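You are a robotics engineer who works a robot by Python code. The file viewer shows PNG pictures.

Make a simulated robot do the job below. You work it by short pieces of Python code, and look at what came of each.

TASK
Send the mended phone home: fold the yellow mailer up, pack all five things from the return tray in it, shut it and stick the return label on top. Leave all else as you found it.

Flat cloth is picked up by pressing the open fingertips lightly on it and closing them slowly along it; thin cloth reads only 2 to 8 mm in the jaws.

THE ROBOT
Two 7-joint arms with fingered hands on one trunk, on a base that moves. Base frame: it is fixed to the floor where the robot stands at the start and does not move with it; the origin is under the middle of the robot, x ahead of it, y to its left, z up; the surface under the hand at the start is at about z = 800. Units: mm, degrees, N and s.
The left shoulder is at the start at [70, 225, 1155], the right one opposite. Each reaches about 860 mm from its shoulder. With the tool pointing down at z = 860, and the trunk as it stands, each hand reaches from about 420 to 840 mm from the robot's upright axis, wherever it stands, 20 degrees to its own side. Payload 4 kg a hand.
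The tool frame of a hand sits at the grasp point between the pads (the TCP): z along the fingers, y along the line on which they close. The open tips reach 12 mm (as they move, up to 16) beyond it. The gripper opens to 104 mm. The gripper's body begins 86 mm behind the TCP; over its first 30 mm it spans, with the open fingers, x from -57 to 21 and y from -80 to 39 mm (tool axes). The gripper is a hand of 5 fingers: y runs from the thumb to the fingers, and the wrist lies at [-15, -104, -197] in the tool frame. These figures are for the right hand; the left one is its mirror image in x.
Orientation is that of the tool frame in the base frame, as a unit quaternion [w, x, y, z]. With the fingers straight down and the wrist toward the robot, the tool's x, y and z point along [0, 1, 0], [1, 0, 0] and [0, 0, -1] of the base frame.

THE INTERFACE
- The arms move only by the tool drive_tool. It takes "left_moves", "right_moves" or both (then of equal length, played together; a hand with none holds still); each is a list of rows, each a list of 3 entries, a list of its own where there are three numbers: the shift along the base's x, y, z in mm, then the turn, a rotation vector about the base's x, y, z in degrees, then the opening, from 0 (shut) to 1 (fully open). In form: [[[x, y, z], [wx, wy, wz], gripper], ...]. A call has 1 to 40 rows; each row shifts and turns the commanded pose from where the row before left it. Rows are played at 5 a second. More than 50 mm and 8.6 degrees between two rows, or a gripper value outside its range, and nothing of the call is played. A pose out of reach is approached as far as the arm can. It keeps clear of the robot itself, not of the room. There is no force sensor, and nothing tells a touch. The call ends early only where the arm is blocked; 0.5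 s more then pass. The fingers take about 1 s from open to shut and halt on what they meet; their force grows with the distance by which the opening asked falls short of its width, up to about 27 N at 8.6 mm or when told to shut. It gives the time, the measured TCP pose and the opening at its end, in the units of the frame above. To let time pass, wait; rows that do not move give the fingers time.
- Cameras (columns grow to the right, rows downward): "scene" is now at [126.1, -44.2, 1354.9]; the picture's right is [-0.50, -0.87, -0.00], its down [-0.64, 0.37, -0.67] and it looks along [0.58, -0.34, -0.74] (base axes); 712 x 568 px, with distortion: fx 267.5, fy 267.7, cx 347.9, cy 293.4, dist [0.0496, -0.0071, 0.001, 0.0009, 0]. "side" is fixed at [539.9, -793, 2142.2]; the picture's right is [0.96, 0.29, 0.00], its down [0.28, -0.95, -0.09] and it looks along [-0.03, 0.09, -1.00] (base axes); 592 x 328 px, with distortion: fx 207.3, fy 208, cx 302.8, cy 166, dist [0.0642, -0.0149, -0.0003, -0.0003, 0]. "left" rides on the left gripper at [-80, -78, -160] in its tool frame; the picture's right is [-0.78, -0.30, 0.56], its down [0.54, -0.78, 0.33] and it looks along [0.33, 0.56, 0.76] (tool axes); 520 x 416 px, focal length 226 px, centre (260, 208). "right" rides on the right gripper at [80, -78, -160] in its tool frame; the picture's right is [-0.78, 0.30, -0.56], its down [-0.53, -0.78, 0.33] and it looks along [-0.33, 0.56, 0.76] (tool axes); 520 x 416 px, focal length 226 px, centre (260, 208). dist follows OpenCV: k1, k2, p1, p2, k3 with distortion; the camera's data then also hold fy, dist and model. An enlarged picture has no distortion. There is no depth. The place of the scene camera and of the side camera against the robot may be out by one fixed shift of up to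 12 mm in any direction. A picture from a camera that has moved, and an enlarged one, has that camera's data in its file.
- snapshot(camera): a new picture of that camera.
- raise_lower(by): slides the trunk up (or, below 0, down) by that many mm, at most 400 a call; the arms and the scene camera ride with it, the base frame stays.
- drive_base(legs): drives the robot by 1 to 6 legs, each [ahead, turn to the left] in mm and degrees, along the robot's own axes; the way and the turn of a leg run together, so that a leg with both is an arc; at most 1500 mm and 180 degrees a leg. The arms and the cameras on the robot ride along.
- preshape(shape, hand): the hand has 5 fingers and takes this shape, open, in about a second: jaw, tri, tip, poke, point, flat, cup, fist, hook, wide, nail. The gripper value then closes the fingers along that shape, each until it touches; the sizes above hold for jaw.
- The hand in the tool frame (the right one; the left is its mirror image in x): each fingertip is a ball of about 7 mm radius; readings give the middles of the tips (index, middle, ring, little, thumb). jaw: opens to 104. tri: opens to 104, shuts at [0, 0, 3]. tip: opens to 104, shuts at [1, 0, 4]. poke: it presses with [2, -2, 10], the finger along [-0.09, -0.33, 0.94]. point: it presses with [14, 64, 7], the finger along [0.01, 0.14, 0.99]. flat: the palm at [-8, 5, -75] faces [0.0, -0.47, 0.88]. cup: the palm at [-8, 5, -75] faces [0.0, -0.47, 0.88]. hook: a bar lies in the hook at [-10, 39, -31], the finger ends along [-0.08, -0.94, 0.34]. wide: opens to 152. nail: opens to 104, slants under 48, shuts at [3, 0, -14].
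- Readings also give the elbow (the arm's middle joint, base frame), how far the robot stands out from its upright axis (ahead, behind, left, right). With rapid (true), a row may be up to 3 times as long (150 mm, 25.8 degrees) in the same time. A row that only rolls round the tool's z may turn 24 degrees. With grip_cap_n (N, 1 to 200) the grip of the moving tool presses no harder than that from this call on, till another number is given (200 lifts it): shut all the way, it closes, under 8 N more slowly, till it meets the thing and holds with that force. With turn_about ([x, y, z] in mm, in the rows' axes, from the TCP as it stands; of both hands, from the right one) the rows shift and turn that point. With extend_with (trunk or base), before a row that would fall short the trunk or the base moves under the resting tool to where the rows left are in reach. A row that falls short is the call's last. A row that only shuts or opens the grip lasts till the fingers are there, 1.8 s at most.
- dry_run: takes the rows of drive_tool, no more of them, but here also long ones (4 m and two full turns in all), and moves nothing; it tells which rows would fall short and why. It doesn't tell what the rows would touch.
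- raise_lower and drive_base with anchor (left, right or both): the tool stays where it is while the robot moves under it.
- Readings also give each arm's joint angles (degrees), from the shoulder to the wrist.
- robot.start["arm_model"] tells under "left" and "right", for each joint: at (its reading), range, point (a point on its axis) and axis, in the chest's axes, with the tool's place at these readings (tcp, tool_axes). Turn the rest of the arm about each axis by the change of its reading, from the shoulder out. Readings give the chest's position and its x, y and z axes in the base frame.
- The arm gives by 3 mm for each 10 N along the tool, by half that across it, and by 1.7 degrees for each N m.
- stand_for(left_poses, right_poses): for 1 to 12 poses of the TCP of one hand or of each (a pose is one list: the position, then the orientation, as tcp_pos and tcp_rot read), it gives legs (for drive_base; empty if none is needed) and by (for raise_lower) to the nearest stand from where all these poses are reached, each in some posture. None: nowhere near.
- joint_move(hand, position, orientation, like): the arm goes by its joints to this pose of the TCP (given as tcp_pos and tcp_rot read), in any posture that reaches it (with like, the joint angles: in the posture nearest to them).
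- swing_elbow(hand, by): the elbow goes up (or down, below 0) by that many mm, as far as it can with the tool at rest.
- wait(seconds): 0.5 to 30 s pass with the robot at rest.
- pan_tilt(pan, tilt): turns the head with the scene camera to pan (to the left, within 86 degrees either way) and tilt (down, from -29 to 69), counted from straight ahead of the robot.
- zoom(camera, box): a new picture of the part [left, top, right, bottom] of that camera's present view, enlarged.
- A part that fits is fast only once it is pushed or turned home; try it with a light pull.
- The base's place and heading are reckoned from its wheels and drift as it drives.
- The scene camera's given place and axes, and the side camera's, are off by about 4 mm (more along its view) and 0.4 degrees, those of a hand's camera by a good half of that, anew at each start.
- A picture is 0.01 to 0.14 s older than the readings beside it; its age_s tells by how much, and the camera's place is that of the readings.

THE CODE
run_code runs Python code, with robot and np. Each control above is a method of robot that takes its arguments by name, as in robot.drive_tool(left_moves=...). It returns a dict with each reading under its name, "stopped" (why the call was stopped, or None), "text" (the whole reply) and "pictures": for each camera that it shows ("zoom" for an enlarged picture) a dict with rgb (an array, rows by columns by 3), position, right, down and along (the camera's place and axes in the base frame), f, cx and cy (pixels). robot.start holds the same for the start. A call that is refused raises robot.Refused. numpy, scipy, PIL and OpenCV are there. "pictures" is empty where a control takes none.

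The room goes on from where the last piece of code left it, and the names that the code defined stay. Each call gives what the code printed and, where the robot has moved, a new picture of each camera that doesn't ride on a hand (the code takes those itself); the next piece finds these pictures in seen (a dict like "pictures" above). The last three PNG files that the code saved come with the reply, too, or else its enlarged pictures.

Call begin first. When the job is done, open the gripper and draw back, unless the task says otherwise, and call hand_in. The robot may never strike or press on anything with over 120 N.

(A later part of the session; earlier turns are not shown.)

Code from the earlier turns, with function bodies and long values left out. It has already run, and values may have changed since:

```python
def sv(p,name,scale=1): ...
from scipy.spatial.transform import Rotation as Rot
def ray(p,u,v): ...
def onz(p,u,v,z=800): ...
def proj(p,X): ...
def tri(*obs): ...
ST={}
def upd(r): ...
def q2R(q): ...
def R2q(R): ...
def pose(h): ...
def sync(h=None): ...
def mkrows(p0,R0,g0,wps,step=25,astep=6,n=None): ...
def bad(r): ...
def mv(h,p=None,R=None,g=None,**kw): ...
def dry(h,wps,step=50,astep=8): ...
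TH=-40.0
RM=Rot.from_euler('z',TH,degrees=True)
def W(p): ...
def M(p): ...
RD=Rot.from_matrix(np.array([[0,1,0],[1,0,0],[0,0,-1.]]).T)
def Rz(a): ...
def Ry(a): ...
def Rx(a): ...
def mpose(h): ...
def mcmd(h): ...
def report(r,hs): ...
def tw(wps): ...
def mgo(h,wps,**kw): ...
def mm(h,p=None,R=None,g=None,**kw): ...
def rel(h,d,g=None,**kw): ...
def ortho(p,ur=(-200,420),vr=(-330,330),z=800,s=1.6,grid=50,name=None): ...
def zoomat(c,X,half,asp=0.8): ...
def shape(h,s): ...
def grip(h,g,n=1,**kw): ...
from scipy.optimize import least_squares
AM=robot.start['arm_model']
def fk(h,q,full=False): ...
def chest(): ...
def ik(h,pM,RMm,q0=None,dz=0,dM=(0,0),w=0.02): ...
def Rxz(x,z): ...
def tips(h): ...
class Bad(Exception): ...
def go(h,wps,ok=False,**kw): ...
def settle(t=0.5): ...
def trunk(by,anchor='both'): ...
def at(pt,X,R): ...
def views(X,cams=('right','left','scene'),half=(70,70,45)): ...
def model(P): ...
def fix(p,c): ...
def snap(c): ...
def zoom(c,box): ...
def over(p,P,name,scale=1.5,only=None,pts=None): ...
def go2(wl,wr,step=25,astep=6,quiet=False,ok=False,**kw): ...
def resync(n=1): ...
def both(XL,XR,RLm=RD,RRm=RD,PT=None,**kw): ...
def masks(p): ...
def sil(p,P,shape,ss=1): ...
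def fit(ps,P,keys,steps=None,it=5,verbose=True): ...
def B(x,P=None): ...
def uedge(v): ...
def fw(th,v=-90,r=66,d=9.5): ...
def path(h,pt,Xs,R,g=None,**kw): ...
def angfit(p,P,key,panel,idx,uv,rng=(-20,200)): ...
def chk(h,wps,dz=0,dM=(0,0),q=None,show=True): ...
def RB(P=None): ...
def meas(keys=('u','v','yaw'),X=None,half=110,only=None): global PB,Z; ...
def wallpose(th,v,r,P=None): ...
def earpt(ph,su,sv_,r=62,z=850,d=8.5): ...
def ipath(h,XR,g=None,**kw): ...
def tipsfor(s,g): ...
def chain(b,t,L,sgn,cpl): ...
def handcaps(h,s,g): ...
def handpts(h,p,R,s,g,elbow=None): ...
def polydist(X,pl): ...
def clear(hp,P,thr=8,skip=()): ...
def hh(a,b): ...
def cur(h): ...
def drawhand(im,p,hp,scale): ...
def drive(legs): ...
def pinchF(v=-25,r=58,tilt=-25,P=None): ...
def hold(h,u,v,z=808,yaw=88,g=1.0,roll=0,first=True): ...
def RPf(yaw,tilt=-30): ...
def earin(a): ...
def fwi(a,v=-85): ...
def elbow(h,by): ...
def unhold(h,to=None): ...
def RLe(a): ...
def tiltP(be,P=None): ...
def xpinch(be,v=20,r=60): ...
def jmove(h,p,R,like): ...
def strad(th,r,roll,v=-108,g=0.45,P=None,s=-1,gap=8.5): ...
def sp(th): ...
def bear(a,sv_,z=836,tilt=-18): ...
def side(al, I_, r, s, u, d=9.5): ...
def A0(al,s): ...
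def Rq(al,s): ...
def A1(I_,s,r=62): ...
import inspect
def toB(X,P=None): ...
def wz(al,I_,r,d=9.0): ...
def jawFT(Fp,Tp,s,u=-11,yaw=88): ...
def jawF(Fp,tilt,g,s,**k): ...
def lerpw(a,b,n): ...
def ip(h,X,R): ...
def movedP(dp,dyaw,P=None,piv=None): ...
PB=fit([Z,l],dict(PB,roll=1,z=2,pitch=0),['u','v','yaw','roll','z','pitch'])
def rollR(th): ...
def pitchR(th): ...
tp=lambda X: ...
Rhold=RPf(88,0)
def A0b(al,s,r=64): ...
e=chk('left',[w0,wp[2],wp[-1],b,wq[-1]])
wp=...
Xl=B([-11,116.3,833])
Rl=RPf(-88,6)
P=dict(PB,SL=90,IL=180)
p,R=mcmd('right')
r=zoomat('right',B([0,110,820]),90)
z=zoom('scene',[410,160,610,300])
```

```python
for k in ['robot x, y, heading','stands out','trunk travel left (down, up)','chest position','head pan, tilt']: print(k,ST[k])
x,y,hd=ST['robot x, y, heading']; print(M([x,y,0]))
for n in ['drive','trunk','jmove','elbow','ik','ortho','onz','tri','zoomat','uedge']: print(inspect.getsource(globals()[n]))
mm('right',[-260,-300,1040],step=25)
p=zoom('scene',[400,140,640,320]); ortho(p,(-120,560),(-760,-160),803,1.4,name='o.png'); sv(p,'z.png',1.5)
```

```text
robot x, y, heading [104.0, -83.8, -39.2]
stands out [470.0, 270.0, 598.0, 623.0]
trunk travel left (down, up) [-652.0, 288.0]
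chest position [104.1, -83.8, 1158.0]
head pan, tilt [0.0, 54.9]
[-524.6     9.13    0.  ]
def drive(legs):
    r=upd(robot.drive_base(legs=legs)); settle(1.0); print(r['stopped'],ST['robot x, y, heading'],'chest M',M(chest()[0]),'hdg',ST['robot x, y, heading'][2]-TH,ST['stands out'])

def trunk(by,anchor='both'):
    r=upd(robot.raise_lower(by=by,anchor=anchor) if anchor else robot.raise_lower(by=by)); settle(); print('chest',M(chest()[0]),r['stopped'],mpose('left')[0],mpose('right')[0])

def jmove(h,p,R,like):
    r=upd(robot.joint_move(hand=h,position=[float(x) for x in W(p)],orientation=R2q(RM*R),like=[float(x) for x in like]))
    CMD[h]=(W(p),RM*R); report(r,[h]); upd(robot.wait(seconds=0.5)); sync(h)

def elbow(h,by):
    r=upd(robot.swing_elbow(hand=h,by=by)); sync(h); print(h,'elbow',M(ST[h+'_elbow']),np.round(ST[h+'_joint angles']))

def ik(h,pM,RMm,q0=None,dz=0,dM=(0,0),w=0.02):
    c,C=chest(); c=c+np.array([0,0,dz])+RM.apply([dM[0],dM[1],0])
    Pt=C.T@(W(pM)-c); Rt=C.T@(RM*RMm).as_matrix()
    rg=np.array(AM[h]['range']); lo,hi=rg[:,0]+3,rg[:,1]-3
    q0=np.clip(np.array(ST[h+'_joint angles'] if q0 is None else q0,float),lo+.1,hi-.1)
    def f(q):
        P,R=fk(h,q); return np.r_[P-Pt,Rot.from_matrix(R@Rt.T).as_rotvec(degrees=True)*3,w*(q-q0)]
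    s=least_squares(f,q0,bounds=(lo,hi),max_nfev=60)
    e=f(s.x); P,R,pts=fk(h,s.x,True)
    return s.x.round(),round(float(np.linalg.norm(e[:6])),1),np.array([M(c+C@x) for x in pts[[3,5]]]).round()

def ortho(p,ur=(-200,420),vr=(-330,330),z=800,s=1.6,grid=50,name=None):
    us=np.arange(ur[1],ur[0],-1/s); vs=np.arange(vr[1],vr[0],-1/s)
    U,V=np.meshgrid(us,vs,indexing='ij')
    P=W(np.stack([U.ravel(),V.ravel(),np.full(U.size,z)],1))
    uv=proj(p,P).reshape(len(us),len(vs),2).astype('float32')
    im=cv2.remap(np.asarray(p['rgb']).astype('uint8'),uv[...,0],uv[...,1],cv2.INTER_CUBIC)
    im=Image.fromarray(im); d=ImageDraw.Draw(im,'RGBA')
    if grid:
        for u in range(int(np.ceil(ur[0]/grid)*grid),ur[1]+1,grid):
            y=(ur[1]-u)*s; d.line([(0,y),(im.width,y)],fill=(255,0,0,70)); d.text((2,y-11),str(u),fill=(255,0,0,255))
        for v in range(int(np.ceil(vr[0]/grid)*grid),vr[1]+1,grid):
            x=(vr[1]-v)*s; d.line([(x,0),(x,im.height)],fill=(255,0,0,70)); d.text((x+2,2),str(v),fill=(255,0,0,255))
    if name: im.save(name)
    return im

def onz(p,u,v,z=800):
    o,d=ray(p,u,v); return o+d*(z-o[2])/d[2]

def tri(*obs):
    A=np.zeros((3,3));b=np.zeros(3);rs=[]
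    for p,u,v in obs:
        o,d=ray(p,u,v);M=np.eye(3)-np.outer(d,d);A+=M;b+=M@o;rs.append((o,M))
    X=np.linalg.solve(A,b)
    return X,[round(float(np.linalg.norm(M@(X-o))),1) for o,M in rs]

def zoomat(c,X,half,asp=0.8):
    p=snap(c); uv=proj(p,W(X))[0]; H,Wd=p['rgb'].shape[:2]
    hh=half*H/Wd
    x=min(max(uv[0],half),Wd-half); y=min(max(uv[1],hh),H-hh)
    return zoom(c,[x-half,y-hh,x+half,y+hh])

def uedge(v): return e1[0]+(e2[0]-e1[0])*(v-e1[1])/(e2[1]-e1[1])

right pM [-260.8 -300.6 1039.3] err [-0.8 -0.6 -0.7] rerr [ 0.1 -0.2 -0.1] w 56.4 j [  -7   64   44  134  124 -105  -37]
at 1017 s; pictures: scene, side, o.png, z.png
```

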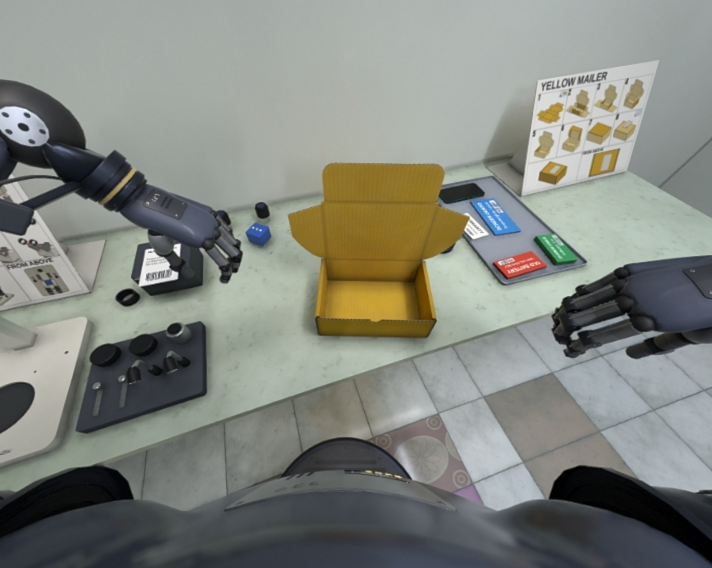

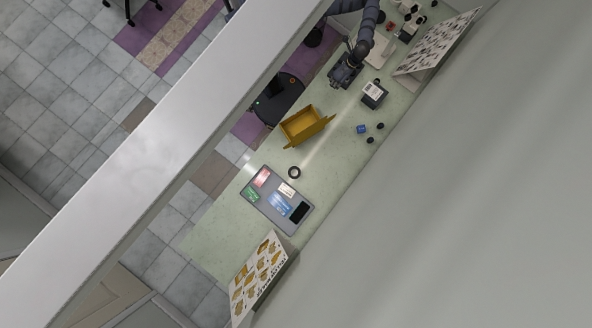

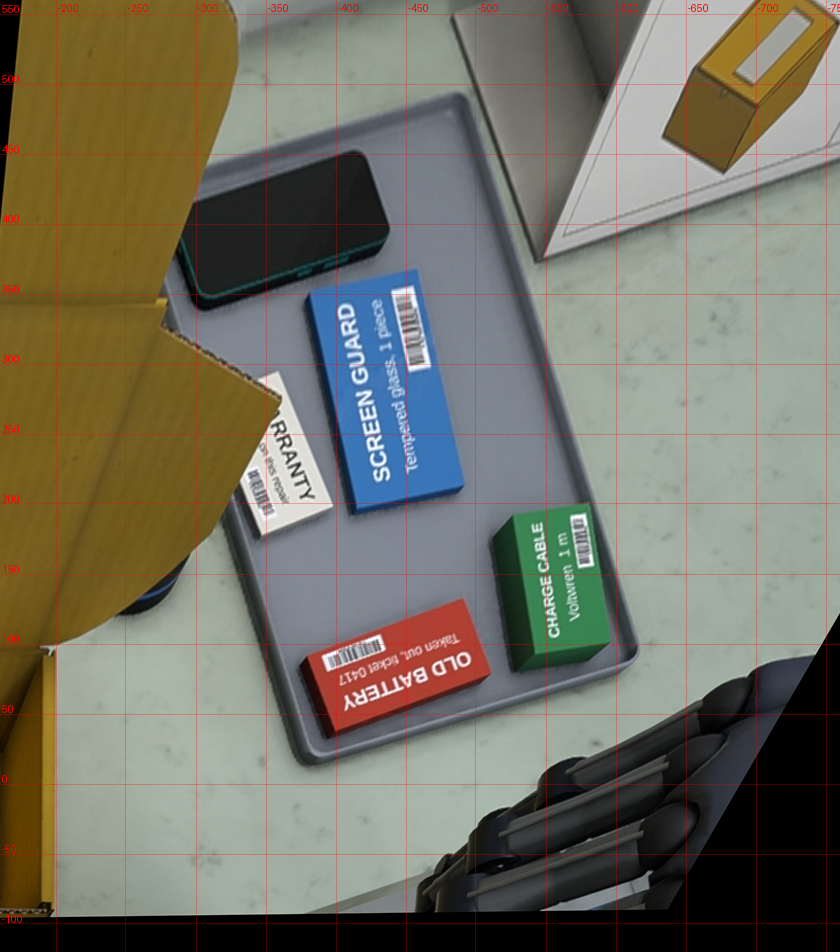

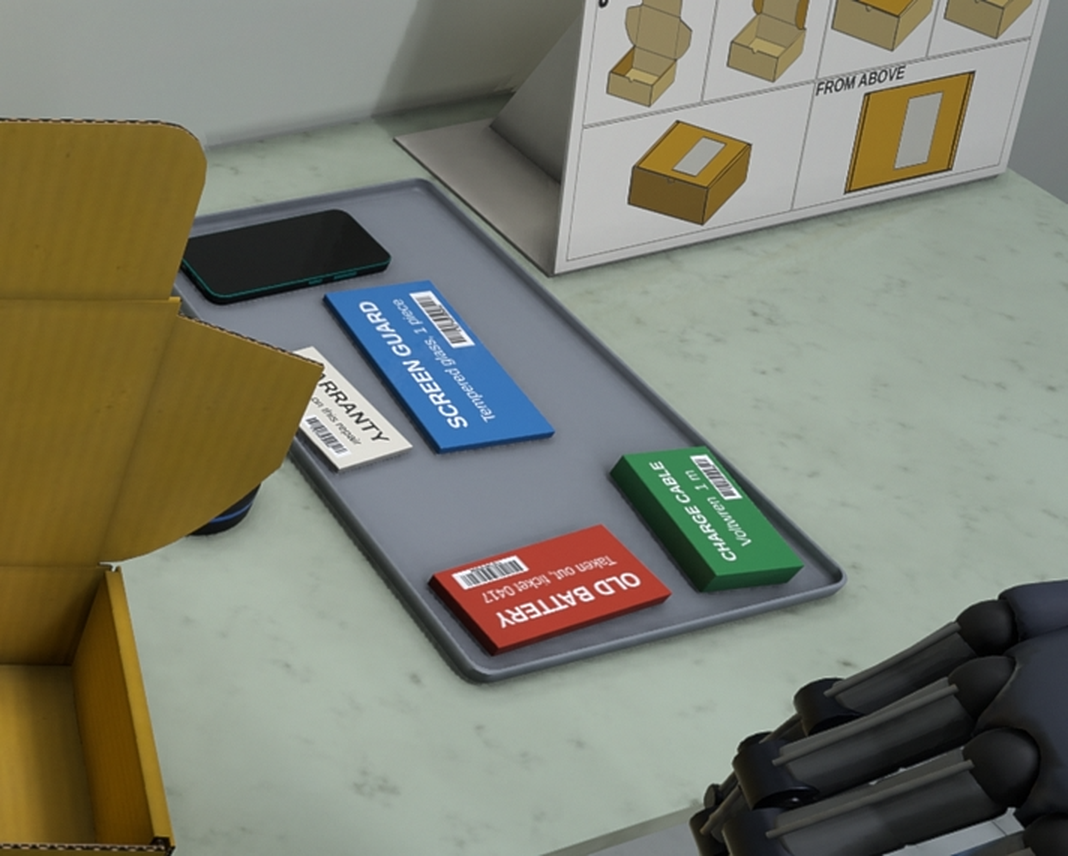

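```python
TA=18.6
def T2M(x,y): return Rz(TA).apply([x,y,0])[:2]
def M2T(p): return Rz(-TA).apply([p[0],p[1],0])[:2]
def ikb(h,pM,RMm,stand,q0,cz=1158,w=0.02):
    c0,C0=chest(); hd0=ST['robot x, y, heading'][2]-TH
    C=(Rz(stand[2]-hd0)).as_matrix()@C0; c=W([stand[0],stand[1],cz])
    Pt=C.T@(W(pM)-c); Rt=C.T@(RM*RMm).as_matrix()
    rg=np.array(AM[h]['range']); lo,hi=rg[:,0]+3,rg[:,1]-3
    q0=np.clip(np.array(q0,float),lo+.1,hi-.1)
    def f(q):
        P,R=fk(h,q); return np.r_[P-Pt,Rot.from_matrix(R@Rt.T).as_rotvec(degrees=True)*3,w*(q-q0)]
    s=least_squares(f,q0,bounds=(lo,hi),max_nfev=60)
    e=f(s.x); P,R,pts=fk(h,s.x,True)
    return s.x.round().astype(int),round(float(np.linalg.norm(e[:6])),1),np.array([M(c+C@x) for x in pts[[3,5]]]).round()
print(AM['right']['range'])
poses={'phone':([395,-363,812],18),'guard':([280,-435,810],102),'warr':([232,-350,810],112),'batt':([83,-443,812],20),'cable':([140,-555,815],98),'box':([-52,-49,815],0),'boxup':([-52,-49,920],0)}
for tx,ty,hd in [(-470,-130,0),(-470,-200,0),(-470,-160,-10)]:
    st=np.r_[T2M(tx,ty),TA+hd]; print(st)
    for k,(p,y) in poses.items():
        print(k,*ikb('right',p,Rz(y)*RD,st,[40,42,-42,105,60,-70,-20 if y>50 else 40],cz=1140))
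```

```text
[[-66.0, 170.0], [-23.0, 147.0], [-147.0, 147.0], [2.0, 144.0], [-164.0, 164.0], [-115.0, 115.0], [-172.0, 172.0]]
[-403.99 -273.12   18.6 ]
phone [ 59  34 -49  56  48 -57  14] 0.0 [[  23. -550. 1006.]
 [ 300. -410. 1009.]]
guard [ 54  39 -31  48  84 -93 -88] 0.0 [[   9. -581. 1000.]
 [ 316. -534. 1007.]]
warr [ 50  36 -35  63  86 -93 -81] 0.0 [[   2. -567.  978.]
 [ 285. -441. 1007.]]
batt [ 22  84 -49 134  32 -54  64] 0.0 [[-134. -764. 1097.]
 [ -10. -493. 1009.]]
cable [  9  62  -2  87  98 -90 -80] 0.0 [[-132. -727.  990.]
 [ 169. -656. 1012.]]
box [  66   -4  -94  102   34 -112  117] 0.0 [[   5. -330. 1007.]
 [-156.  -64. 1012.]]
boxup [  87   -5  -92  106   57 -112  124] 0.0 [[  28. -314. 1123.]
 [-156.  -64. 1117.]]
[-381.66 -339.46   18.6 ]
phone [ 59  30 -51  61  42 -60  24] 0.0 [[  48. -591.  999.]
 [ 300. -410. 1009.]]
guard [ 51  37 -33  59  84 -89 -77] 0.0 [[  25. -639.  982.]
 [ 316. -534. 1007.]]
warr [ 50  31 -38  68  84 -90 -73] 0.0 [[  27. -609.  968.]
 [ 285. -441. 1007.]]
batt [ 18  66 -42 137  27 -73  62] 0.0 [[ -94. -792. 1005.]
 [ -10. -493. 1009.]]
cable [ 10  64 -10  98  99 -81 -69] 0.0 [[-108. -795.  996.]
 [ 169. -656. 1012.]]
box [  62  -16  -91   87   28 -112  111] 0.0 [[ -17. -341.  992.]
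 [-156.  -64. 1012.]]
boxup [  85  -17  -90   92   54 -112  120] 0.0 [[  13. -325. 1113.]
 [-156.  -64. 1117.]]
[-394.42 -301.55    8.6 ]
phone [ 67  14 -54  40  47 -53  11] 0.0 [[  16. -534. 1023.]
 [ 300. -410. 1009.]]
guard [ 64  21 -36  34  78 -92 -91] 0.1 [[   8. -575. 1017.]
 [ 316. -534. 1007.]]
warr [ 59  18 -41  50  80 -93 -84] 0.0 [[  -2. -560.  989.]
 [ 285. -441. 1007.]]
batt [ 27  57 -45 129  32 -72  47] 0.0 [[-155. -765.  975.]
 [ -10. -493. 1009.]]
cable [ 34  52 -27  85  94 -89 -75] 0.0 [[-125. -748.  977.]
 [ 169. -656. 1012.]]
box [  53  -18  -87   88   16 -112   98] 0.0 [[ -67. -356.  957.]
 [-156.  -64. 1012.]]
boxup [  81  -20  -89   93   48 -112  113] 0.0 [[ -15. -340. 1094.]
 [-156.  -64. 1117.]]
at 1017 s; pictures: none, as the robot has not moved
```

```python
sd=zoom('side',[230,90,350,245]); sv(sd,'z.png',1.3)
ortho(sd,(-200,520),(-680,150),805,1.1,name='o.png')
st=np.r_[T2M(-475,-130),TA]
for (tx,ty,yw) in [(-10,-100,6),(0,-90,8),(-20,-90,10)]:
    c=T2M(tx,ty); print(c)
    for z in (815,920): print(*ikb('right',[c[0],c[1],z],Rz(TA+yw)*RD,st,[50,20,-60,100,40,-80,60],cz=1158))
```

```text
[ 22.42 -97.97]
[ 48  15 -74 110  16 -94  71] 0.0 [[ -18. -455.  945.]
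 [ -66. -155. 1012.]]
[  59   13  -68  116   28 -107   71] 0.0 [[  15. -430.  996.]
 [ -66. -155. 1117.]]
[ 28.71 -85.3 ]
[ 49  14 -74 107  17 -92  69] 0.0 [[ -16. -447.  949.]
 [ -58. -145. 1012.]]
[  60   12  -68  113   29 -104   69] 0.0 [[  16. -423. 1000.]
 [ -58. -145. 1117.]]
[  9.75 -91.68]
[ 48  15 -75 111  16 -93  69] 0.0 [[ -19. -453.  945.]
 [ -75. -155. 1012.]]
[  59   12  -68  117   29 -105   70] 0.0 [[  14. -427.  996.]
 [ -75. -155. 1117.]]
at 1017 s; pictures: z.png, o.png
```

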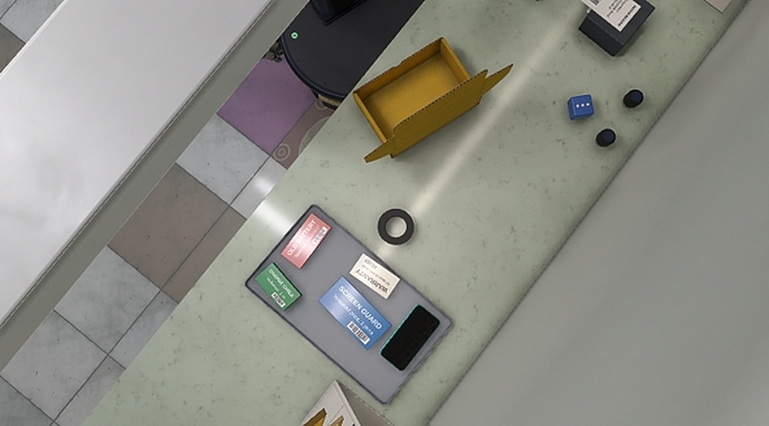

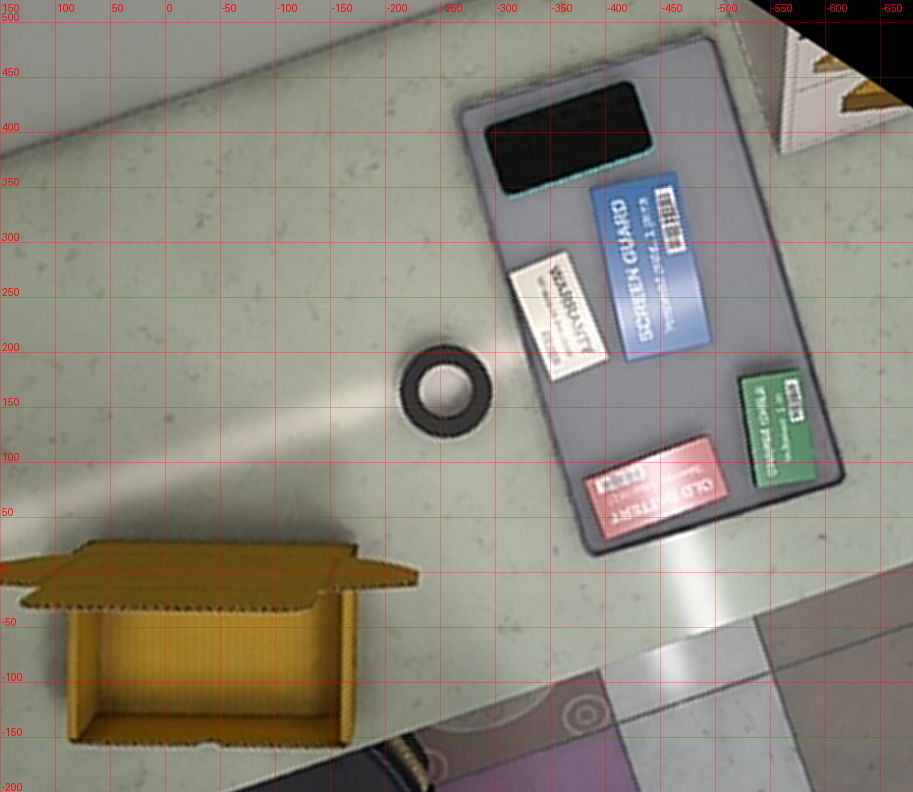

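```python
Rw=RPf(89,3); Xw=B([-11,-116.3,842])
Pt=dict(PB,u=22.,v=-72.,yaw=28.)
def Pint(t): return dict(PB,**{k:PB[k]+(Pt[k]-PB[k])*t for k in('u','v','yaw')})
wp=[(B([-11,-116.3,842.5],Pint(t)),RB(Pint(t))*Rz(89)*Ry(3)*RD,0.0) for t in np.linspace(0,1,7)[1:]]
mgo('right',[(np.array([-170,-220,1000.]),Rw,0.4),(Xw+[0,0,90],Rw,0.4)],step=25)
print(ST['right_joint angles']); e=chk('right',[(Xw,Rw),wp[2],wp[-1]]); assert e<1
mgo('right',[(Xw,Rw,0.4)],step=15)
mgo('right',[(Xw,Rw,0.25),(Xw,Rw,0.15),(Xw,Rw,0.0)],grip_cap_n=200)
upd(robot.wait(seconds=0.7)); print(ST['right_width'])
mgo('right',wp,step=8,astep=1.6)
upd(robot.wait(seconds=0.7))
PB=dict(Pt,yaw=24); meas(keys=('u','v','yaw'))
```

```text
right pM [ -66.9 -161.5  932.1] err [-1.8  3.7  0.1] rerr [0.2 0.4 0. ] w 41.5 j [-55 133  38 110 142 -39 -64]
[-54.7, 132.8, 38.0, 109.6, 141.9, -39.0, -64.2]
right [ -65. -165.  842.] [-63 140  29 106 155 -26 -82] 0.0 elbow [-211. -416. 1261.] wrist [ -53. -259. 1044.]
right [   1. -176.  843.] [-63 144  29  95 161 -36 -99] 30.0 elbow [-200. -399. 1267.] wrist [  -3. -269. 1064.]
right [  67. -180.  842.] [ -63  144   31   89  161  -41 -114] 72.9 elbow [-200. -398. 1267.] wrist [  21. -282. 1083.]
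Traceback (most recent call last):
  File "code129", line 6, in <module>
    print(ST['right_joint angles']); e=chk('right',[(Xw,Rw),wp[2],wp[-1]]); assert e<1
                                                                                   ^^^
AssertionError
at 1020 s; pictures: scene, side
```

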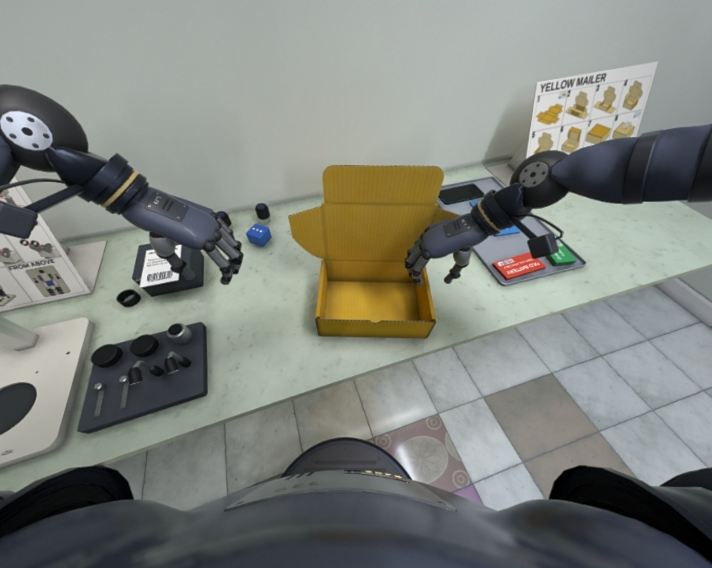

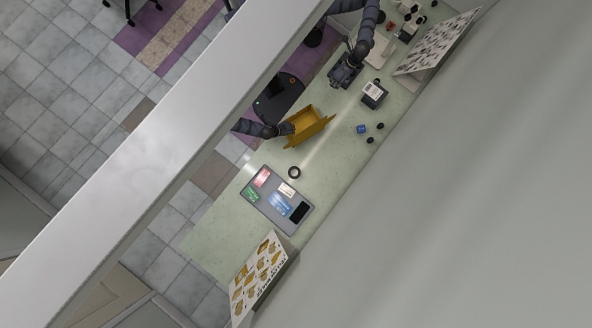

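```python
elbow('right',-250)
e=chk('right',[(Xw,Rw),wp[2],wp[-1]]); print(e)
```

```text
right elbow [-256.96 -472.26 1232.1 ] [-65. 126.  54. 110. 128. -47. -53.]
right [ -65. -165.  842.] [-63 139  30 106 152 -27 -79] 0.0 elbow [-215. -421. 1254.] wrist [ -53. -259. 1044.]
right [   1. -176.  843.] [-63 144  30  94 161 -38 -99] 27.1 elbow [-200. -397. 1262.] wrist [   0. -268. 1062.]
right [  67. -180.  842.] [ -63  144   31   88  161  -42 -113] 70.3 elbow [-200. -397. 1263.] wrist [  24. -282. 1081.]
70.3
at 1021 s; pictures: scene, side
```

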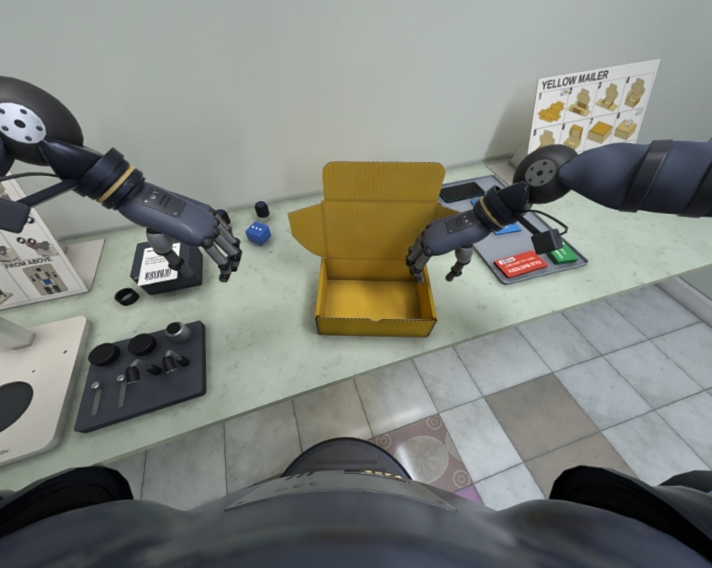

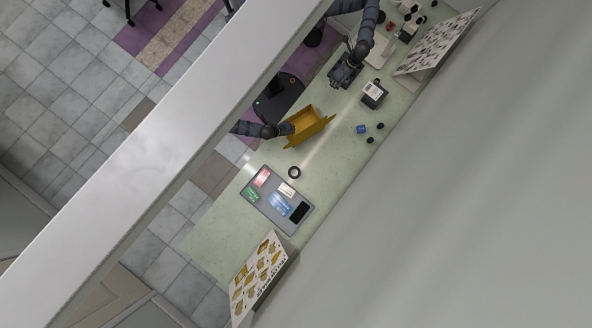

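```python
def jpath(h,q0,q1,n=9):
    c,C=chest(); out=[]
    for t in np.linspace(0,1,n):
        P,R,pts=fk(h,np.array(q0)*(1-t)+np.array(q1)*t,True); out.append(np.r_[M(c+C@P),M(c+C@pts[5]),M(c+C@pts[3])])
    return np.round(out).astype(int)
Pf=np.array([-130,-330,1020.])
mm('right',Pf,Rw,step=25)
q1,e,_=ik('right',Pf,Rw,q0=[40,45,-42,105,85,-80,-40]); print(q1,e)
print(jpath('right',ST['right_joint angles'],q1))
```

```text
right pM [-129.  -330.7 1020.2] err [ 1.  -0.7  0.2] rerr [ 0.1 -0.2 -0.2] w 41.5 j [-35  97  43 110 128 -79 -64]
[ 41.  79. -23. 110. 118. -93. -56.] 0.0
[[-130 -330 1020 -119 -425 1223 -406 -540 1192]
 [-136 -343 1022 -128 -437 1224 -417 -542 1184]
 [-140 -352 1021 -134 -447 1224 -425 -544 1174]
 [-143 -357 1020 -138 -453 1222 -429 -545 1162]
 [-145 -358 1018 -139 -455 1219 -429 -545 1150]
 [-144 -355 1017 -138 -454 1217 -424 -544 1138]
 [-142 -349 1016 -133 -448 1216 -416 -542 1128]
 [-138 -342 1017 -127 -439 1218 -404 -540 1120]
 [-133 -333 1019 -119 -426 1222 -389 -537 1116]]
at 1023 s; pictures: scene, side
```

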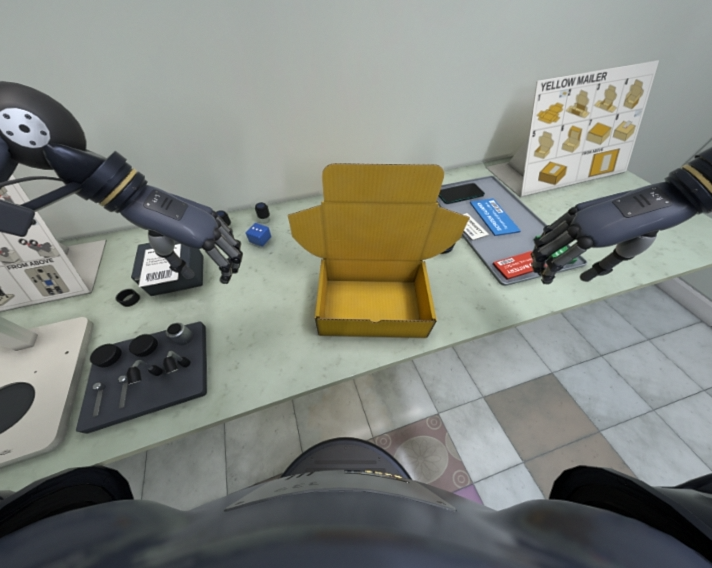

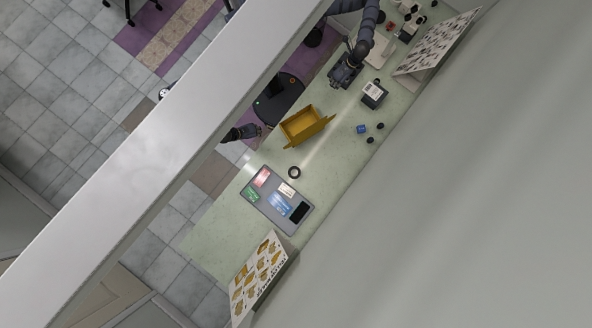

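```python
jmove('right',Pf,Rw,[41,60,-20,110,105,-100,-45])
mgo('right',[(Xw+[-10,-30,110],Rw,0.4),(Xw+[0,0,90],Rw,0.4)],step=25)
e=chk('right',[(Xw,Rw),wp[2],wp[-1]]); assert e<1
mgo('right',[(Xw,Rw,0.4)],step=15)
mgo('right',[(Xw,Rw,0.25),(Xw,Rw,0.15),(Xw,Rw,0.0)],grip_cap_n=200)
upd(robot.wait(seconds=0.7)); print(ST['right_width'])
mgo('right',wp,step=8,astep=1.6)
upd(robot.wait(seconds=0.7))
PB=dict(Pt,yaw=24); meas(keys=('u','v','yaw'))
```

```text
right pM [-130.7 -330.9 1020.2] err [-0.7 -0.9  0.2] rerr [-0.1  0.2  0.2] w 41.5 j [  34   71  -10  110  113 -100  -52]
right pM [ -65.2 -163.   932.1] err [-0.   2.1  0.1] rerr [ 0.1 -0.  -0.4] w 41.5 j [ 44  44 -32 110  88 -92 -38]
right [ -65. -165.  842.] [ 35  44 -36 106  82 -84 -47] 0.0 elbow [-296. -435.  965.] wrist [ -53. -259. 1044.]
right [   1. -176.  843.] [ 47  35 -39  84  85 -94 -69] 0.0 elbow [-238. -394.  979.] wrist [  37. -264. 1045.]
right [  67. -180.  842.] [  60   24  -44   54   83 -102  -94] 0.0 elbow [-177. -334. 1017.] wrist [ 123. -257. 1045.]
right pM [ -64.6 -165.1  841.5] err [ 0.5  0.1 -0.5] rerr [ 0.3 -0.1 -0.4] w 41.5 j [ 35  44 -35 106  82 -84 -47]
right pM [ -64.5 -165.   841.5] err [ 0.6  0.2 -0.5] rerr [ 0.2 -0.2 -0.3] w 5.8 j [ 35  44 -35 106  82 -84 -47]
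2.0
right pM [  66.5 -178.3  842.9] err [-0.4  1.6  0.4] rerr [ 0.4  0.5 -0.2] w 2.1 j [  60   24  -45   54   84 -102  -94]
{'u': 33.5, 'v': -68.8, 'yaw': 21.4, 'F': 90, 'FR': 90, 'FL': 90, 'B': 88.5, 'L': 0, 'BR': 90, 'SR': 90, 'IR': 180, 'BL': 90, 'roll': 0, 'z': 0, 'pitch': 0, 'SL': 90, 'IL': 180} cost 834
at 1037 s; pictures: scene, side, a.png
```

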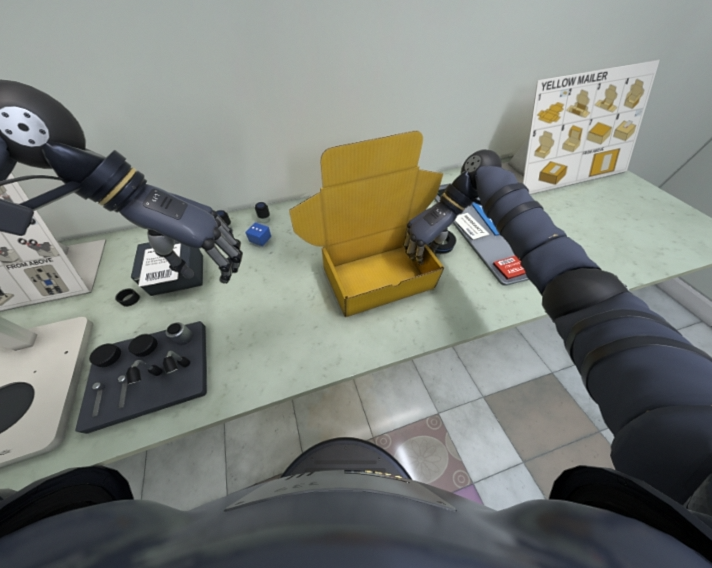

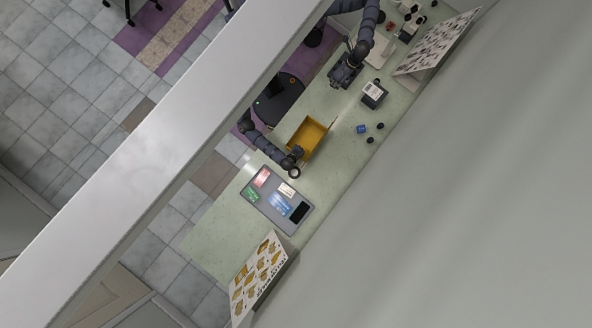

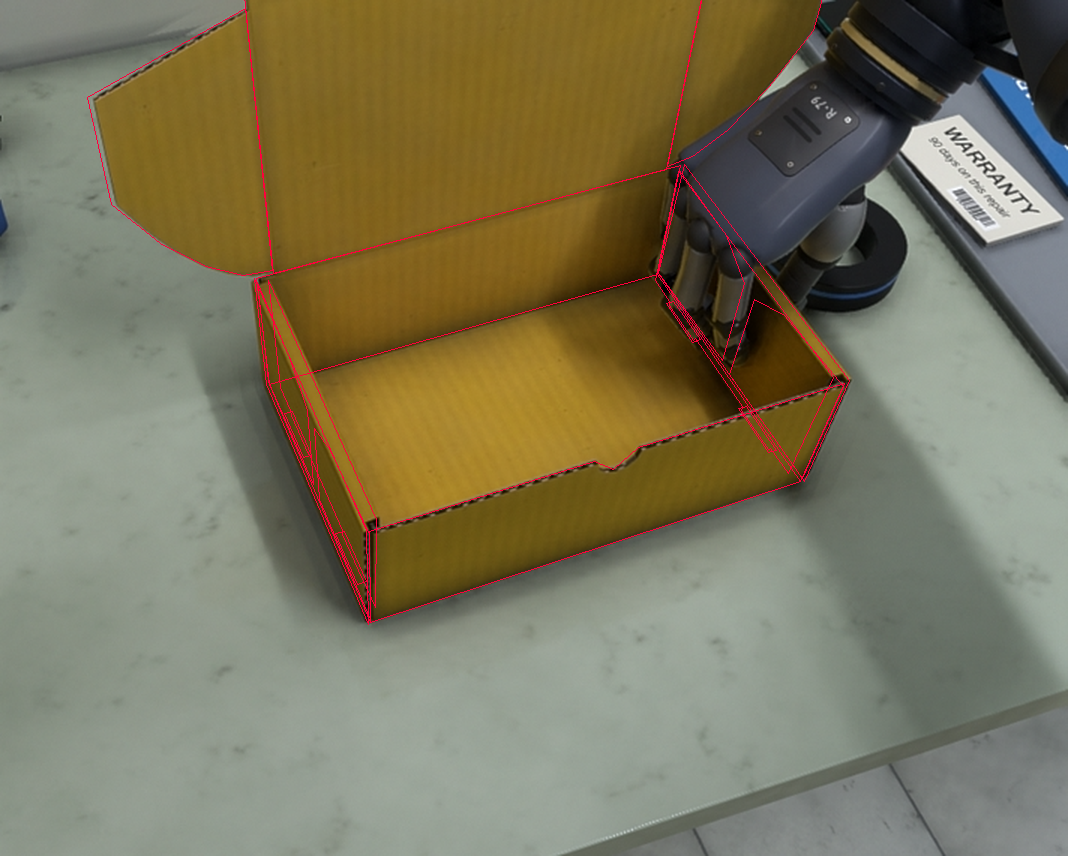

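```python
p,R=mcmd('right')
grip('right',0.2,n=2);grip('right',0.4,n=2)
o=RB().apply([-1,0,0])
mgo('right',[(p+o*15+[0,0,30],R,0.4),(p+o*25+[0,0,80],R,0.4),(np.array([-70,-260,960.]),Rz(60)*RD,0.6)],step=20)
meas(keys=('u','v','yaw'))
PBs=dict(PB)
trunk(220,anchor=None); sync()
print(ST['stands out'],M(ST['left_elbow']),M(ST['right_elbow']))
x,y,hd=ST['robot x, y, heading']; c=M([x,y,0])[:2]; tgt=T2M(-475,-130); d=tgt-c; a=np.degrees(np.arctan2(d[1],d[0])); h0=hd-TH
print(c,tgt,a-h0,np.linalg.norm(d),TA-a)
```

```text
right pM [ -70.6 -257.4  960.6] err [-0.6  2.6  0.6] rerr [ 0.2 -0.2 -0. ] w 62.2 j [ 37  70 -27 117  94 -72 -23]
{'u': 33.2, 'v': -69.0, 'yaw': 21.5, 'F': 90, 'FR': 90, 'FL': 90, 'B': 88.5, 'L': 0, 'BR': 90, 'SR': 90, 'IR': 180, 'BL': 90, 'roll': 0, 'z': 0, 'pitch': 0, 'SL': 90, 'IL': 180} cost 914
chest [-524.43    8.62 1374.1 ] None [-124.83  238.84 1227.5 ] [ -70.66 -258.36 1180.2 ]
[521.0, 270.0, 598.0, 610.0] [-328.73  540.96 1384.9 ] [-362.78 -521.63 1291.9 ]
[-524.6     9.13] [-408.73 -274.72] -68.59287974836651 306.58557650308126 86.39287974836651
at 1047 s; pictures: scene, side, a.png
```

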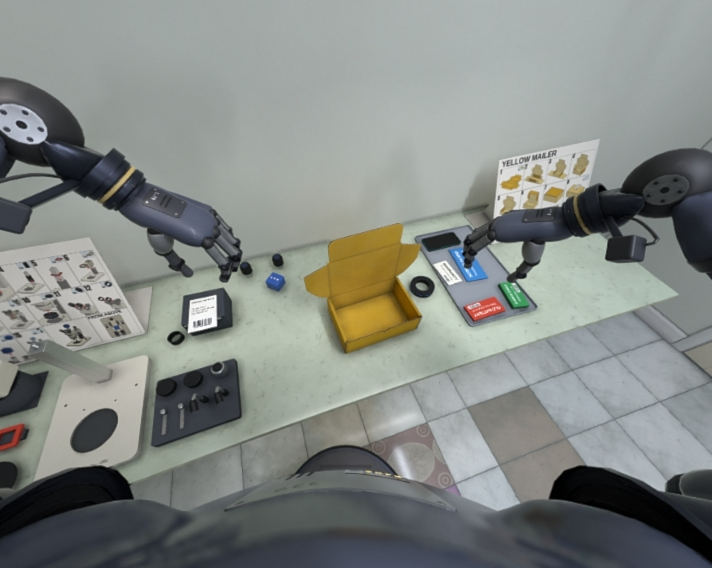

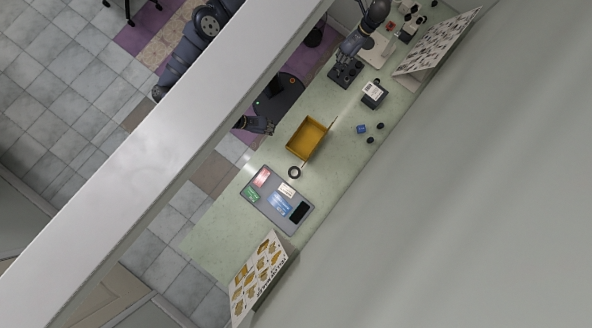

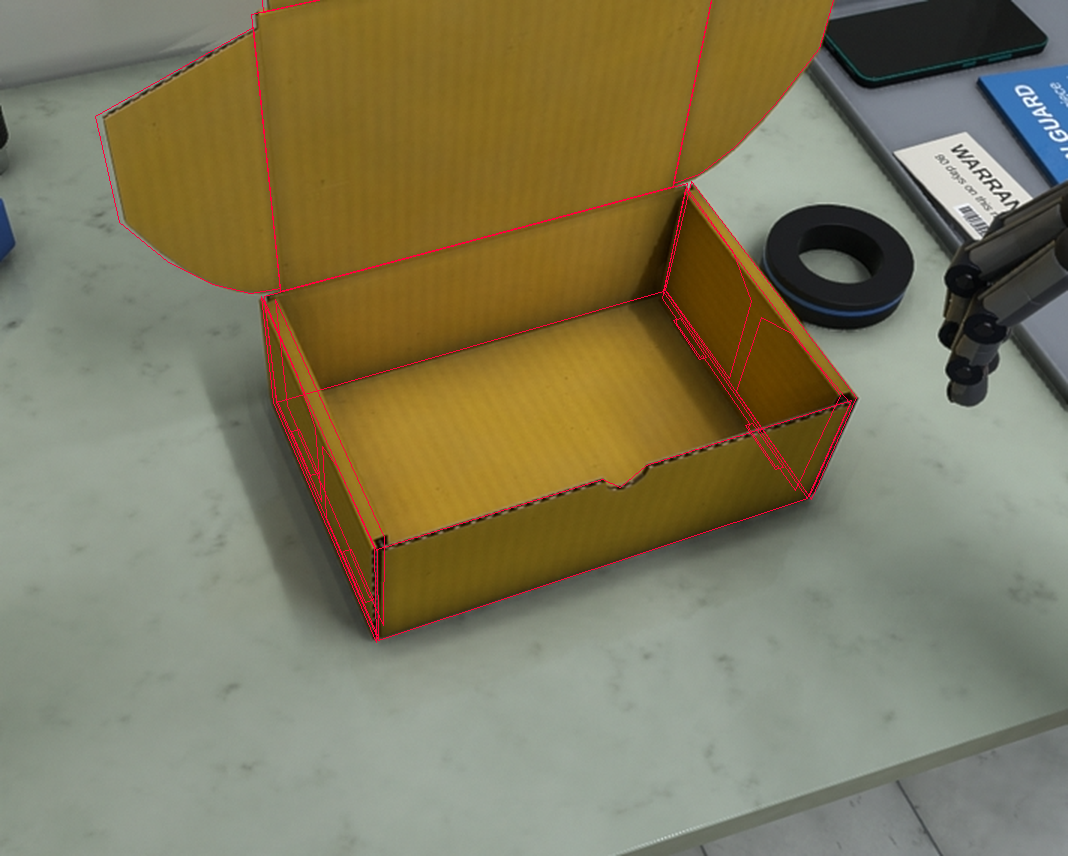

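```python
upd(robot.pan_tilt(pan=-80,tilt=45)); p=snap('scene'); sv(p,'s.png',1.2)
upd(robot.pan_tilt(pan=0,tilt=55))
```

```text
at 1051 s; pictures: scene, side, s.png
```

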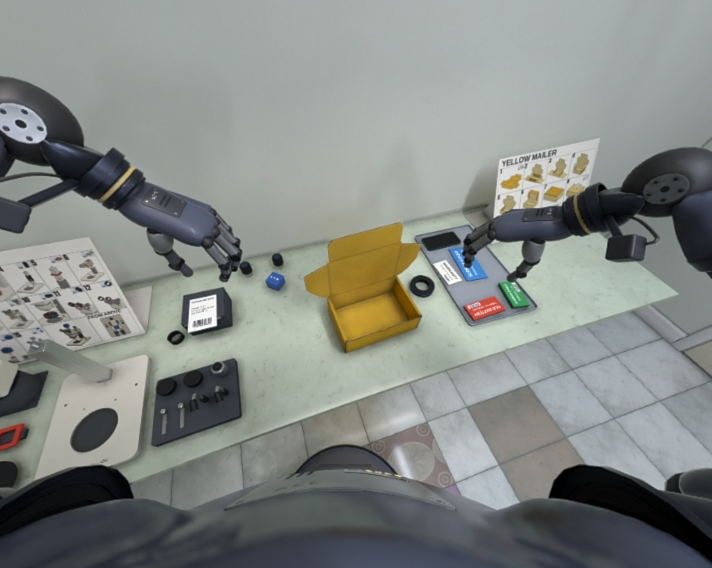

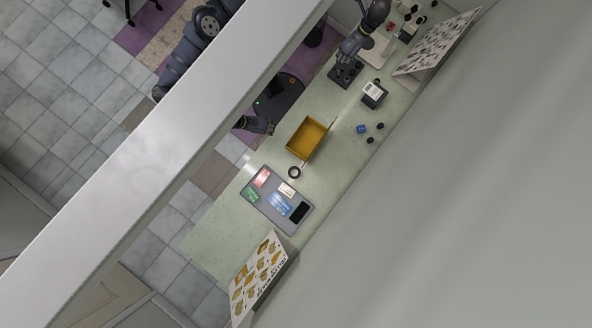

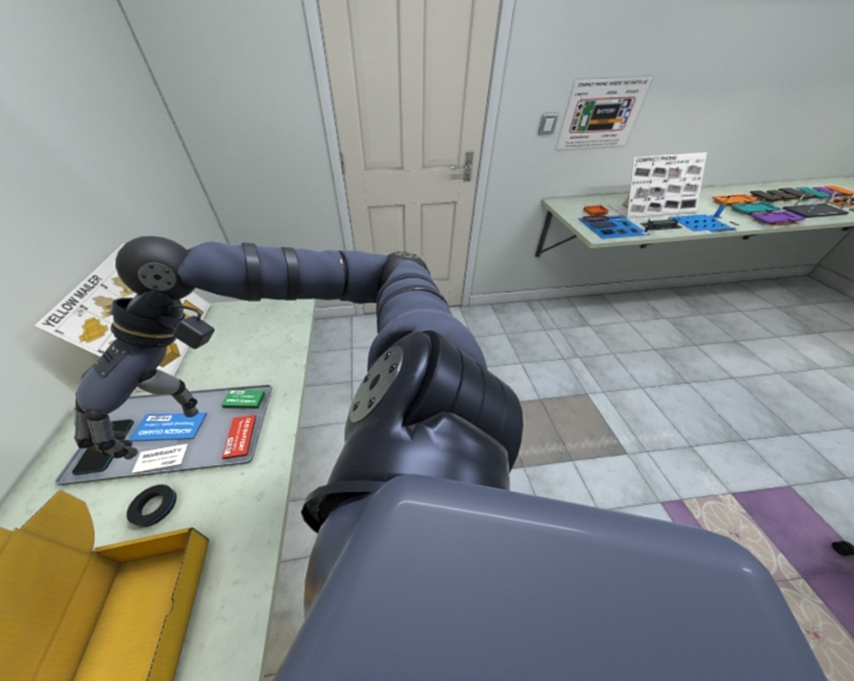

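```python
drive([[0,-68.6],[306,0],[0,86.4]])
sync()
print(mpose('left')[0],mpose('right')[0])
meas(keys=('u','v','yaw')); print(PBs)
```

```text
None [13.2, -375.6, -20.5] chest M [-403.88 -268.53 1375.4 ] hdg 19.5 [521.0, 270.0, 598.0, 609.0]
[ -98.77   76.64 1227.7 ] [ 111.43 -377.36 1181.6 ]
{'u': 36.2, 'v': -68.0, 'yaw': 21.5, 'F': 90, 'FR': 90, 'FL': 90, 'B': 88.5, 'L': 0, 'BR': 90, 'SR': 90, 'IR': 180, 'BL': 90, 'roll': 0, 'z': 0, 'pitch': 0, 'SL': 90, 'IL': 180} cost 595
{'u': 33.25, 'v': -69.0, 'yaw': 21.46875, 'F': 90, 'FR': 90, 'FL': 90, 'B': 88.5, 'L': 0, 'BR': 90, 'SR': 90, 'IR': 180, 'BL': 90, 'roll': 0, 'z': 0, 'pitch': 0, 'SL': 90, 'IL': 180}
at 1061 s; pictures: scene, side, a.png
```

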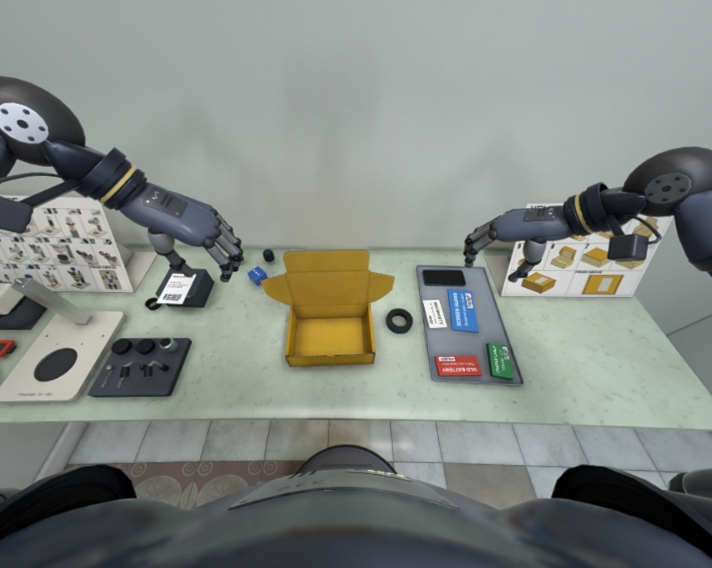

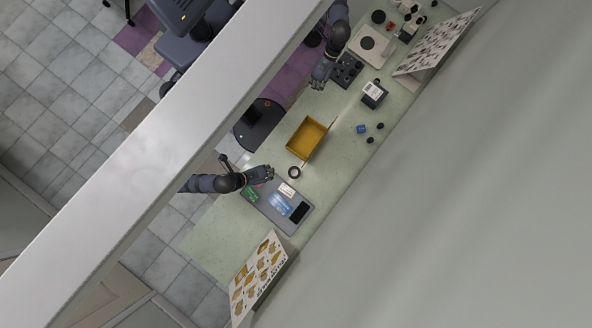

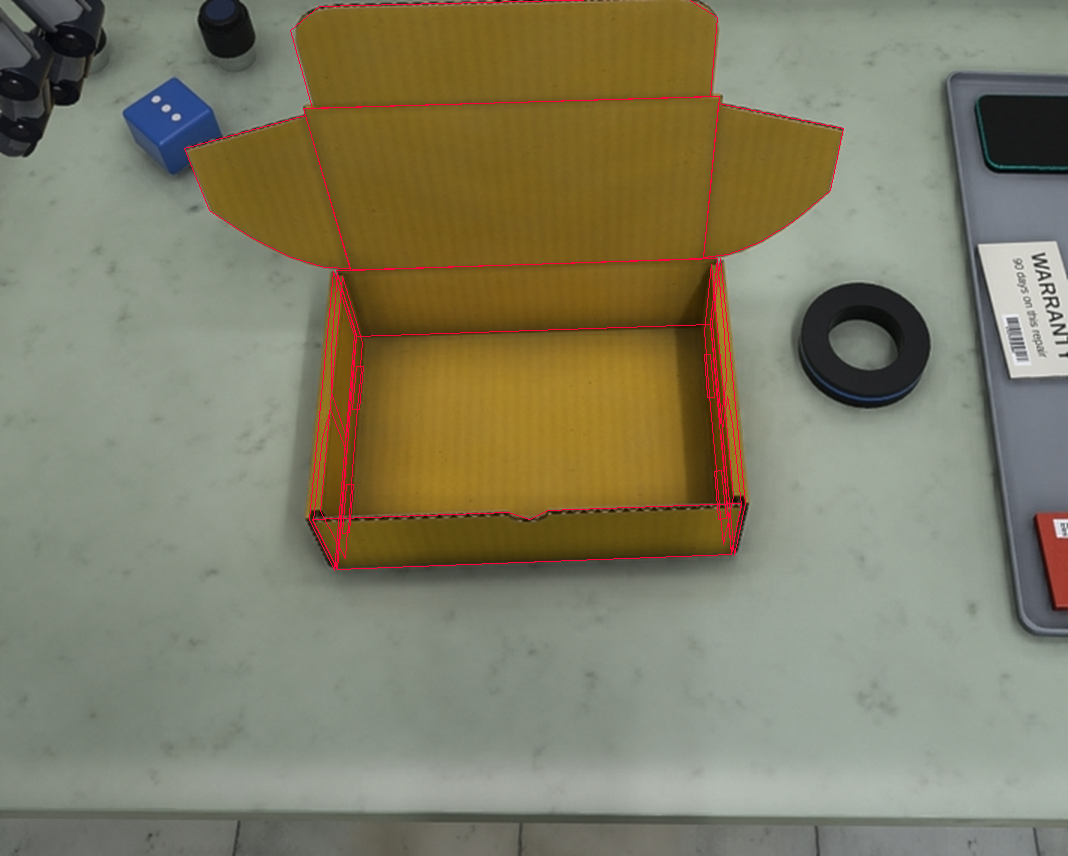

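```python
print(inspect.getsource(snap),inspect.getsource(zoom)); 
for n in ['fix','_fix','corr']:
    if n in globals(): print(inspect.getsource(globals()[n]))
TH1=zoom('scene',[405,255,545,390]); sv(TH1,'t1.png',1.5)
mm('left',np.r_[T2M(-110,210),1230],step=25)
trunk(-225,anchor=None); sync()
```

```text
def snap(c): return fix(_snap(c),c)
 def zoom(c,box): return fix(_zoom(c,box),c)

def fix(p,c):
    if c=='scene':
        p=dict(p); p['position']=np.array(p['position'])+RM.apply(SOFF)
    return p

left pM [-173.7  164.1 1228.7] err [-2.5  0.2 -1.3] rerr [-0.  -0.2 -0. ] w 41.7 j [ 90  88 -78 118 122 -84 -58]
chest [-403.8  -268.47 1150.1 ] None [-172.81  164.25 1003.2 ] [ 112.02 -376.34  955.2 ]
at 1066 s; pictures: scene, side, t1.png
```

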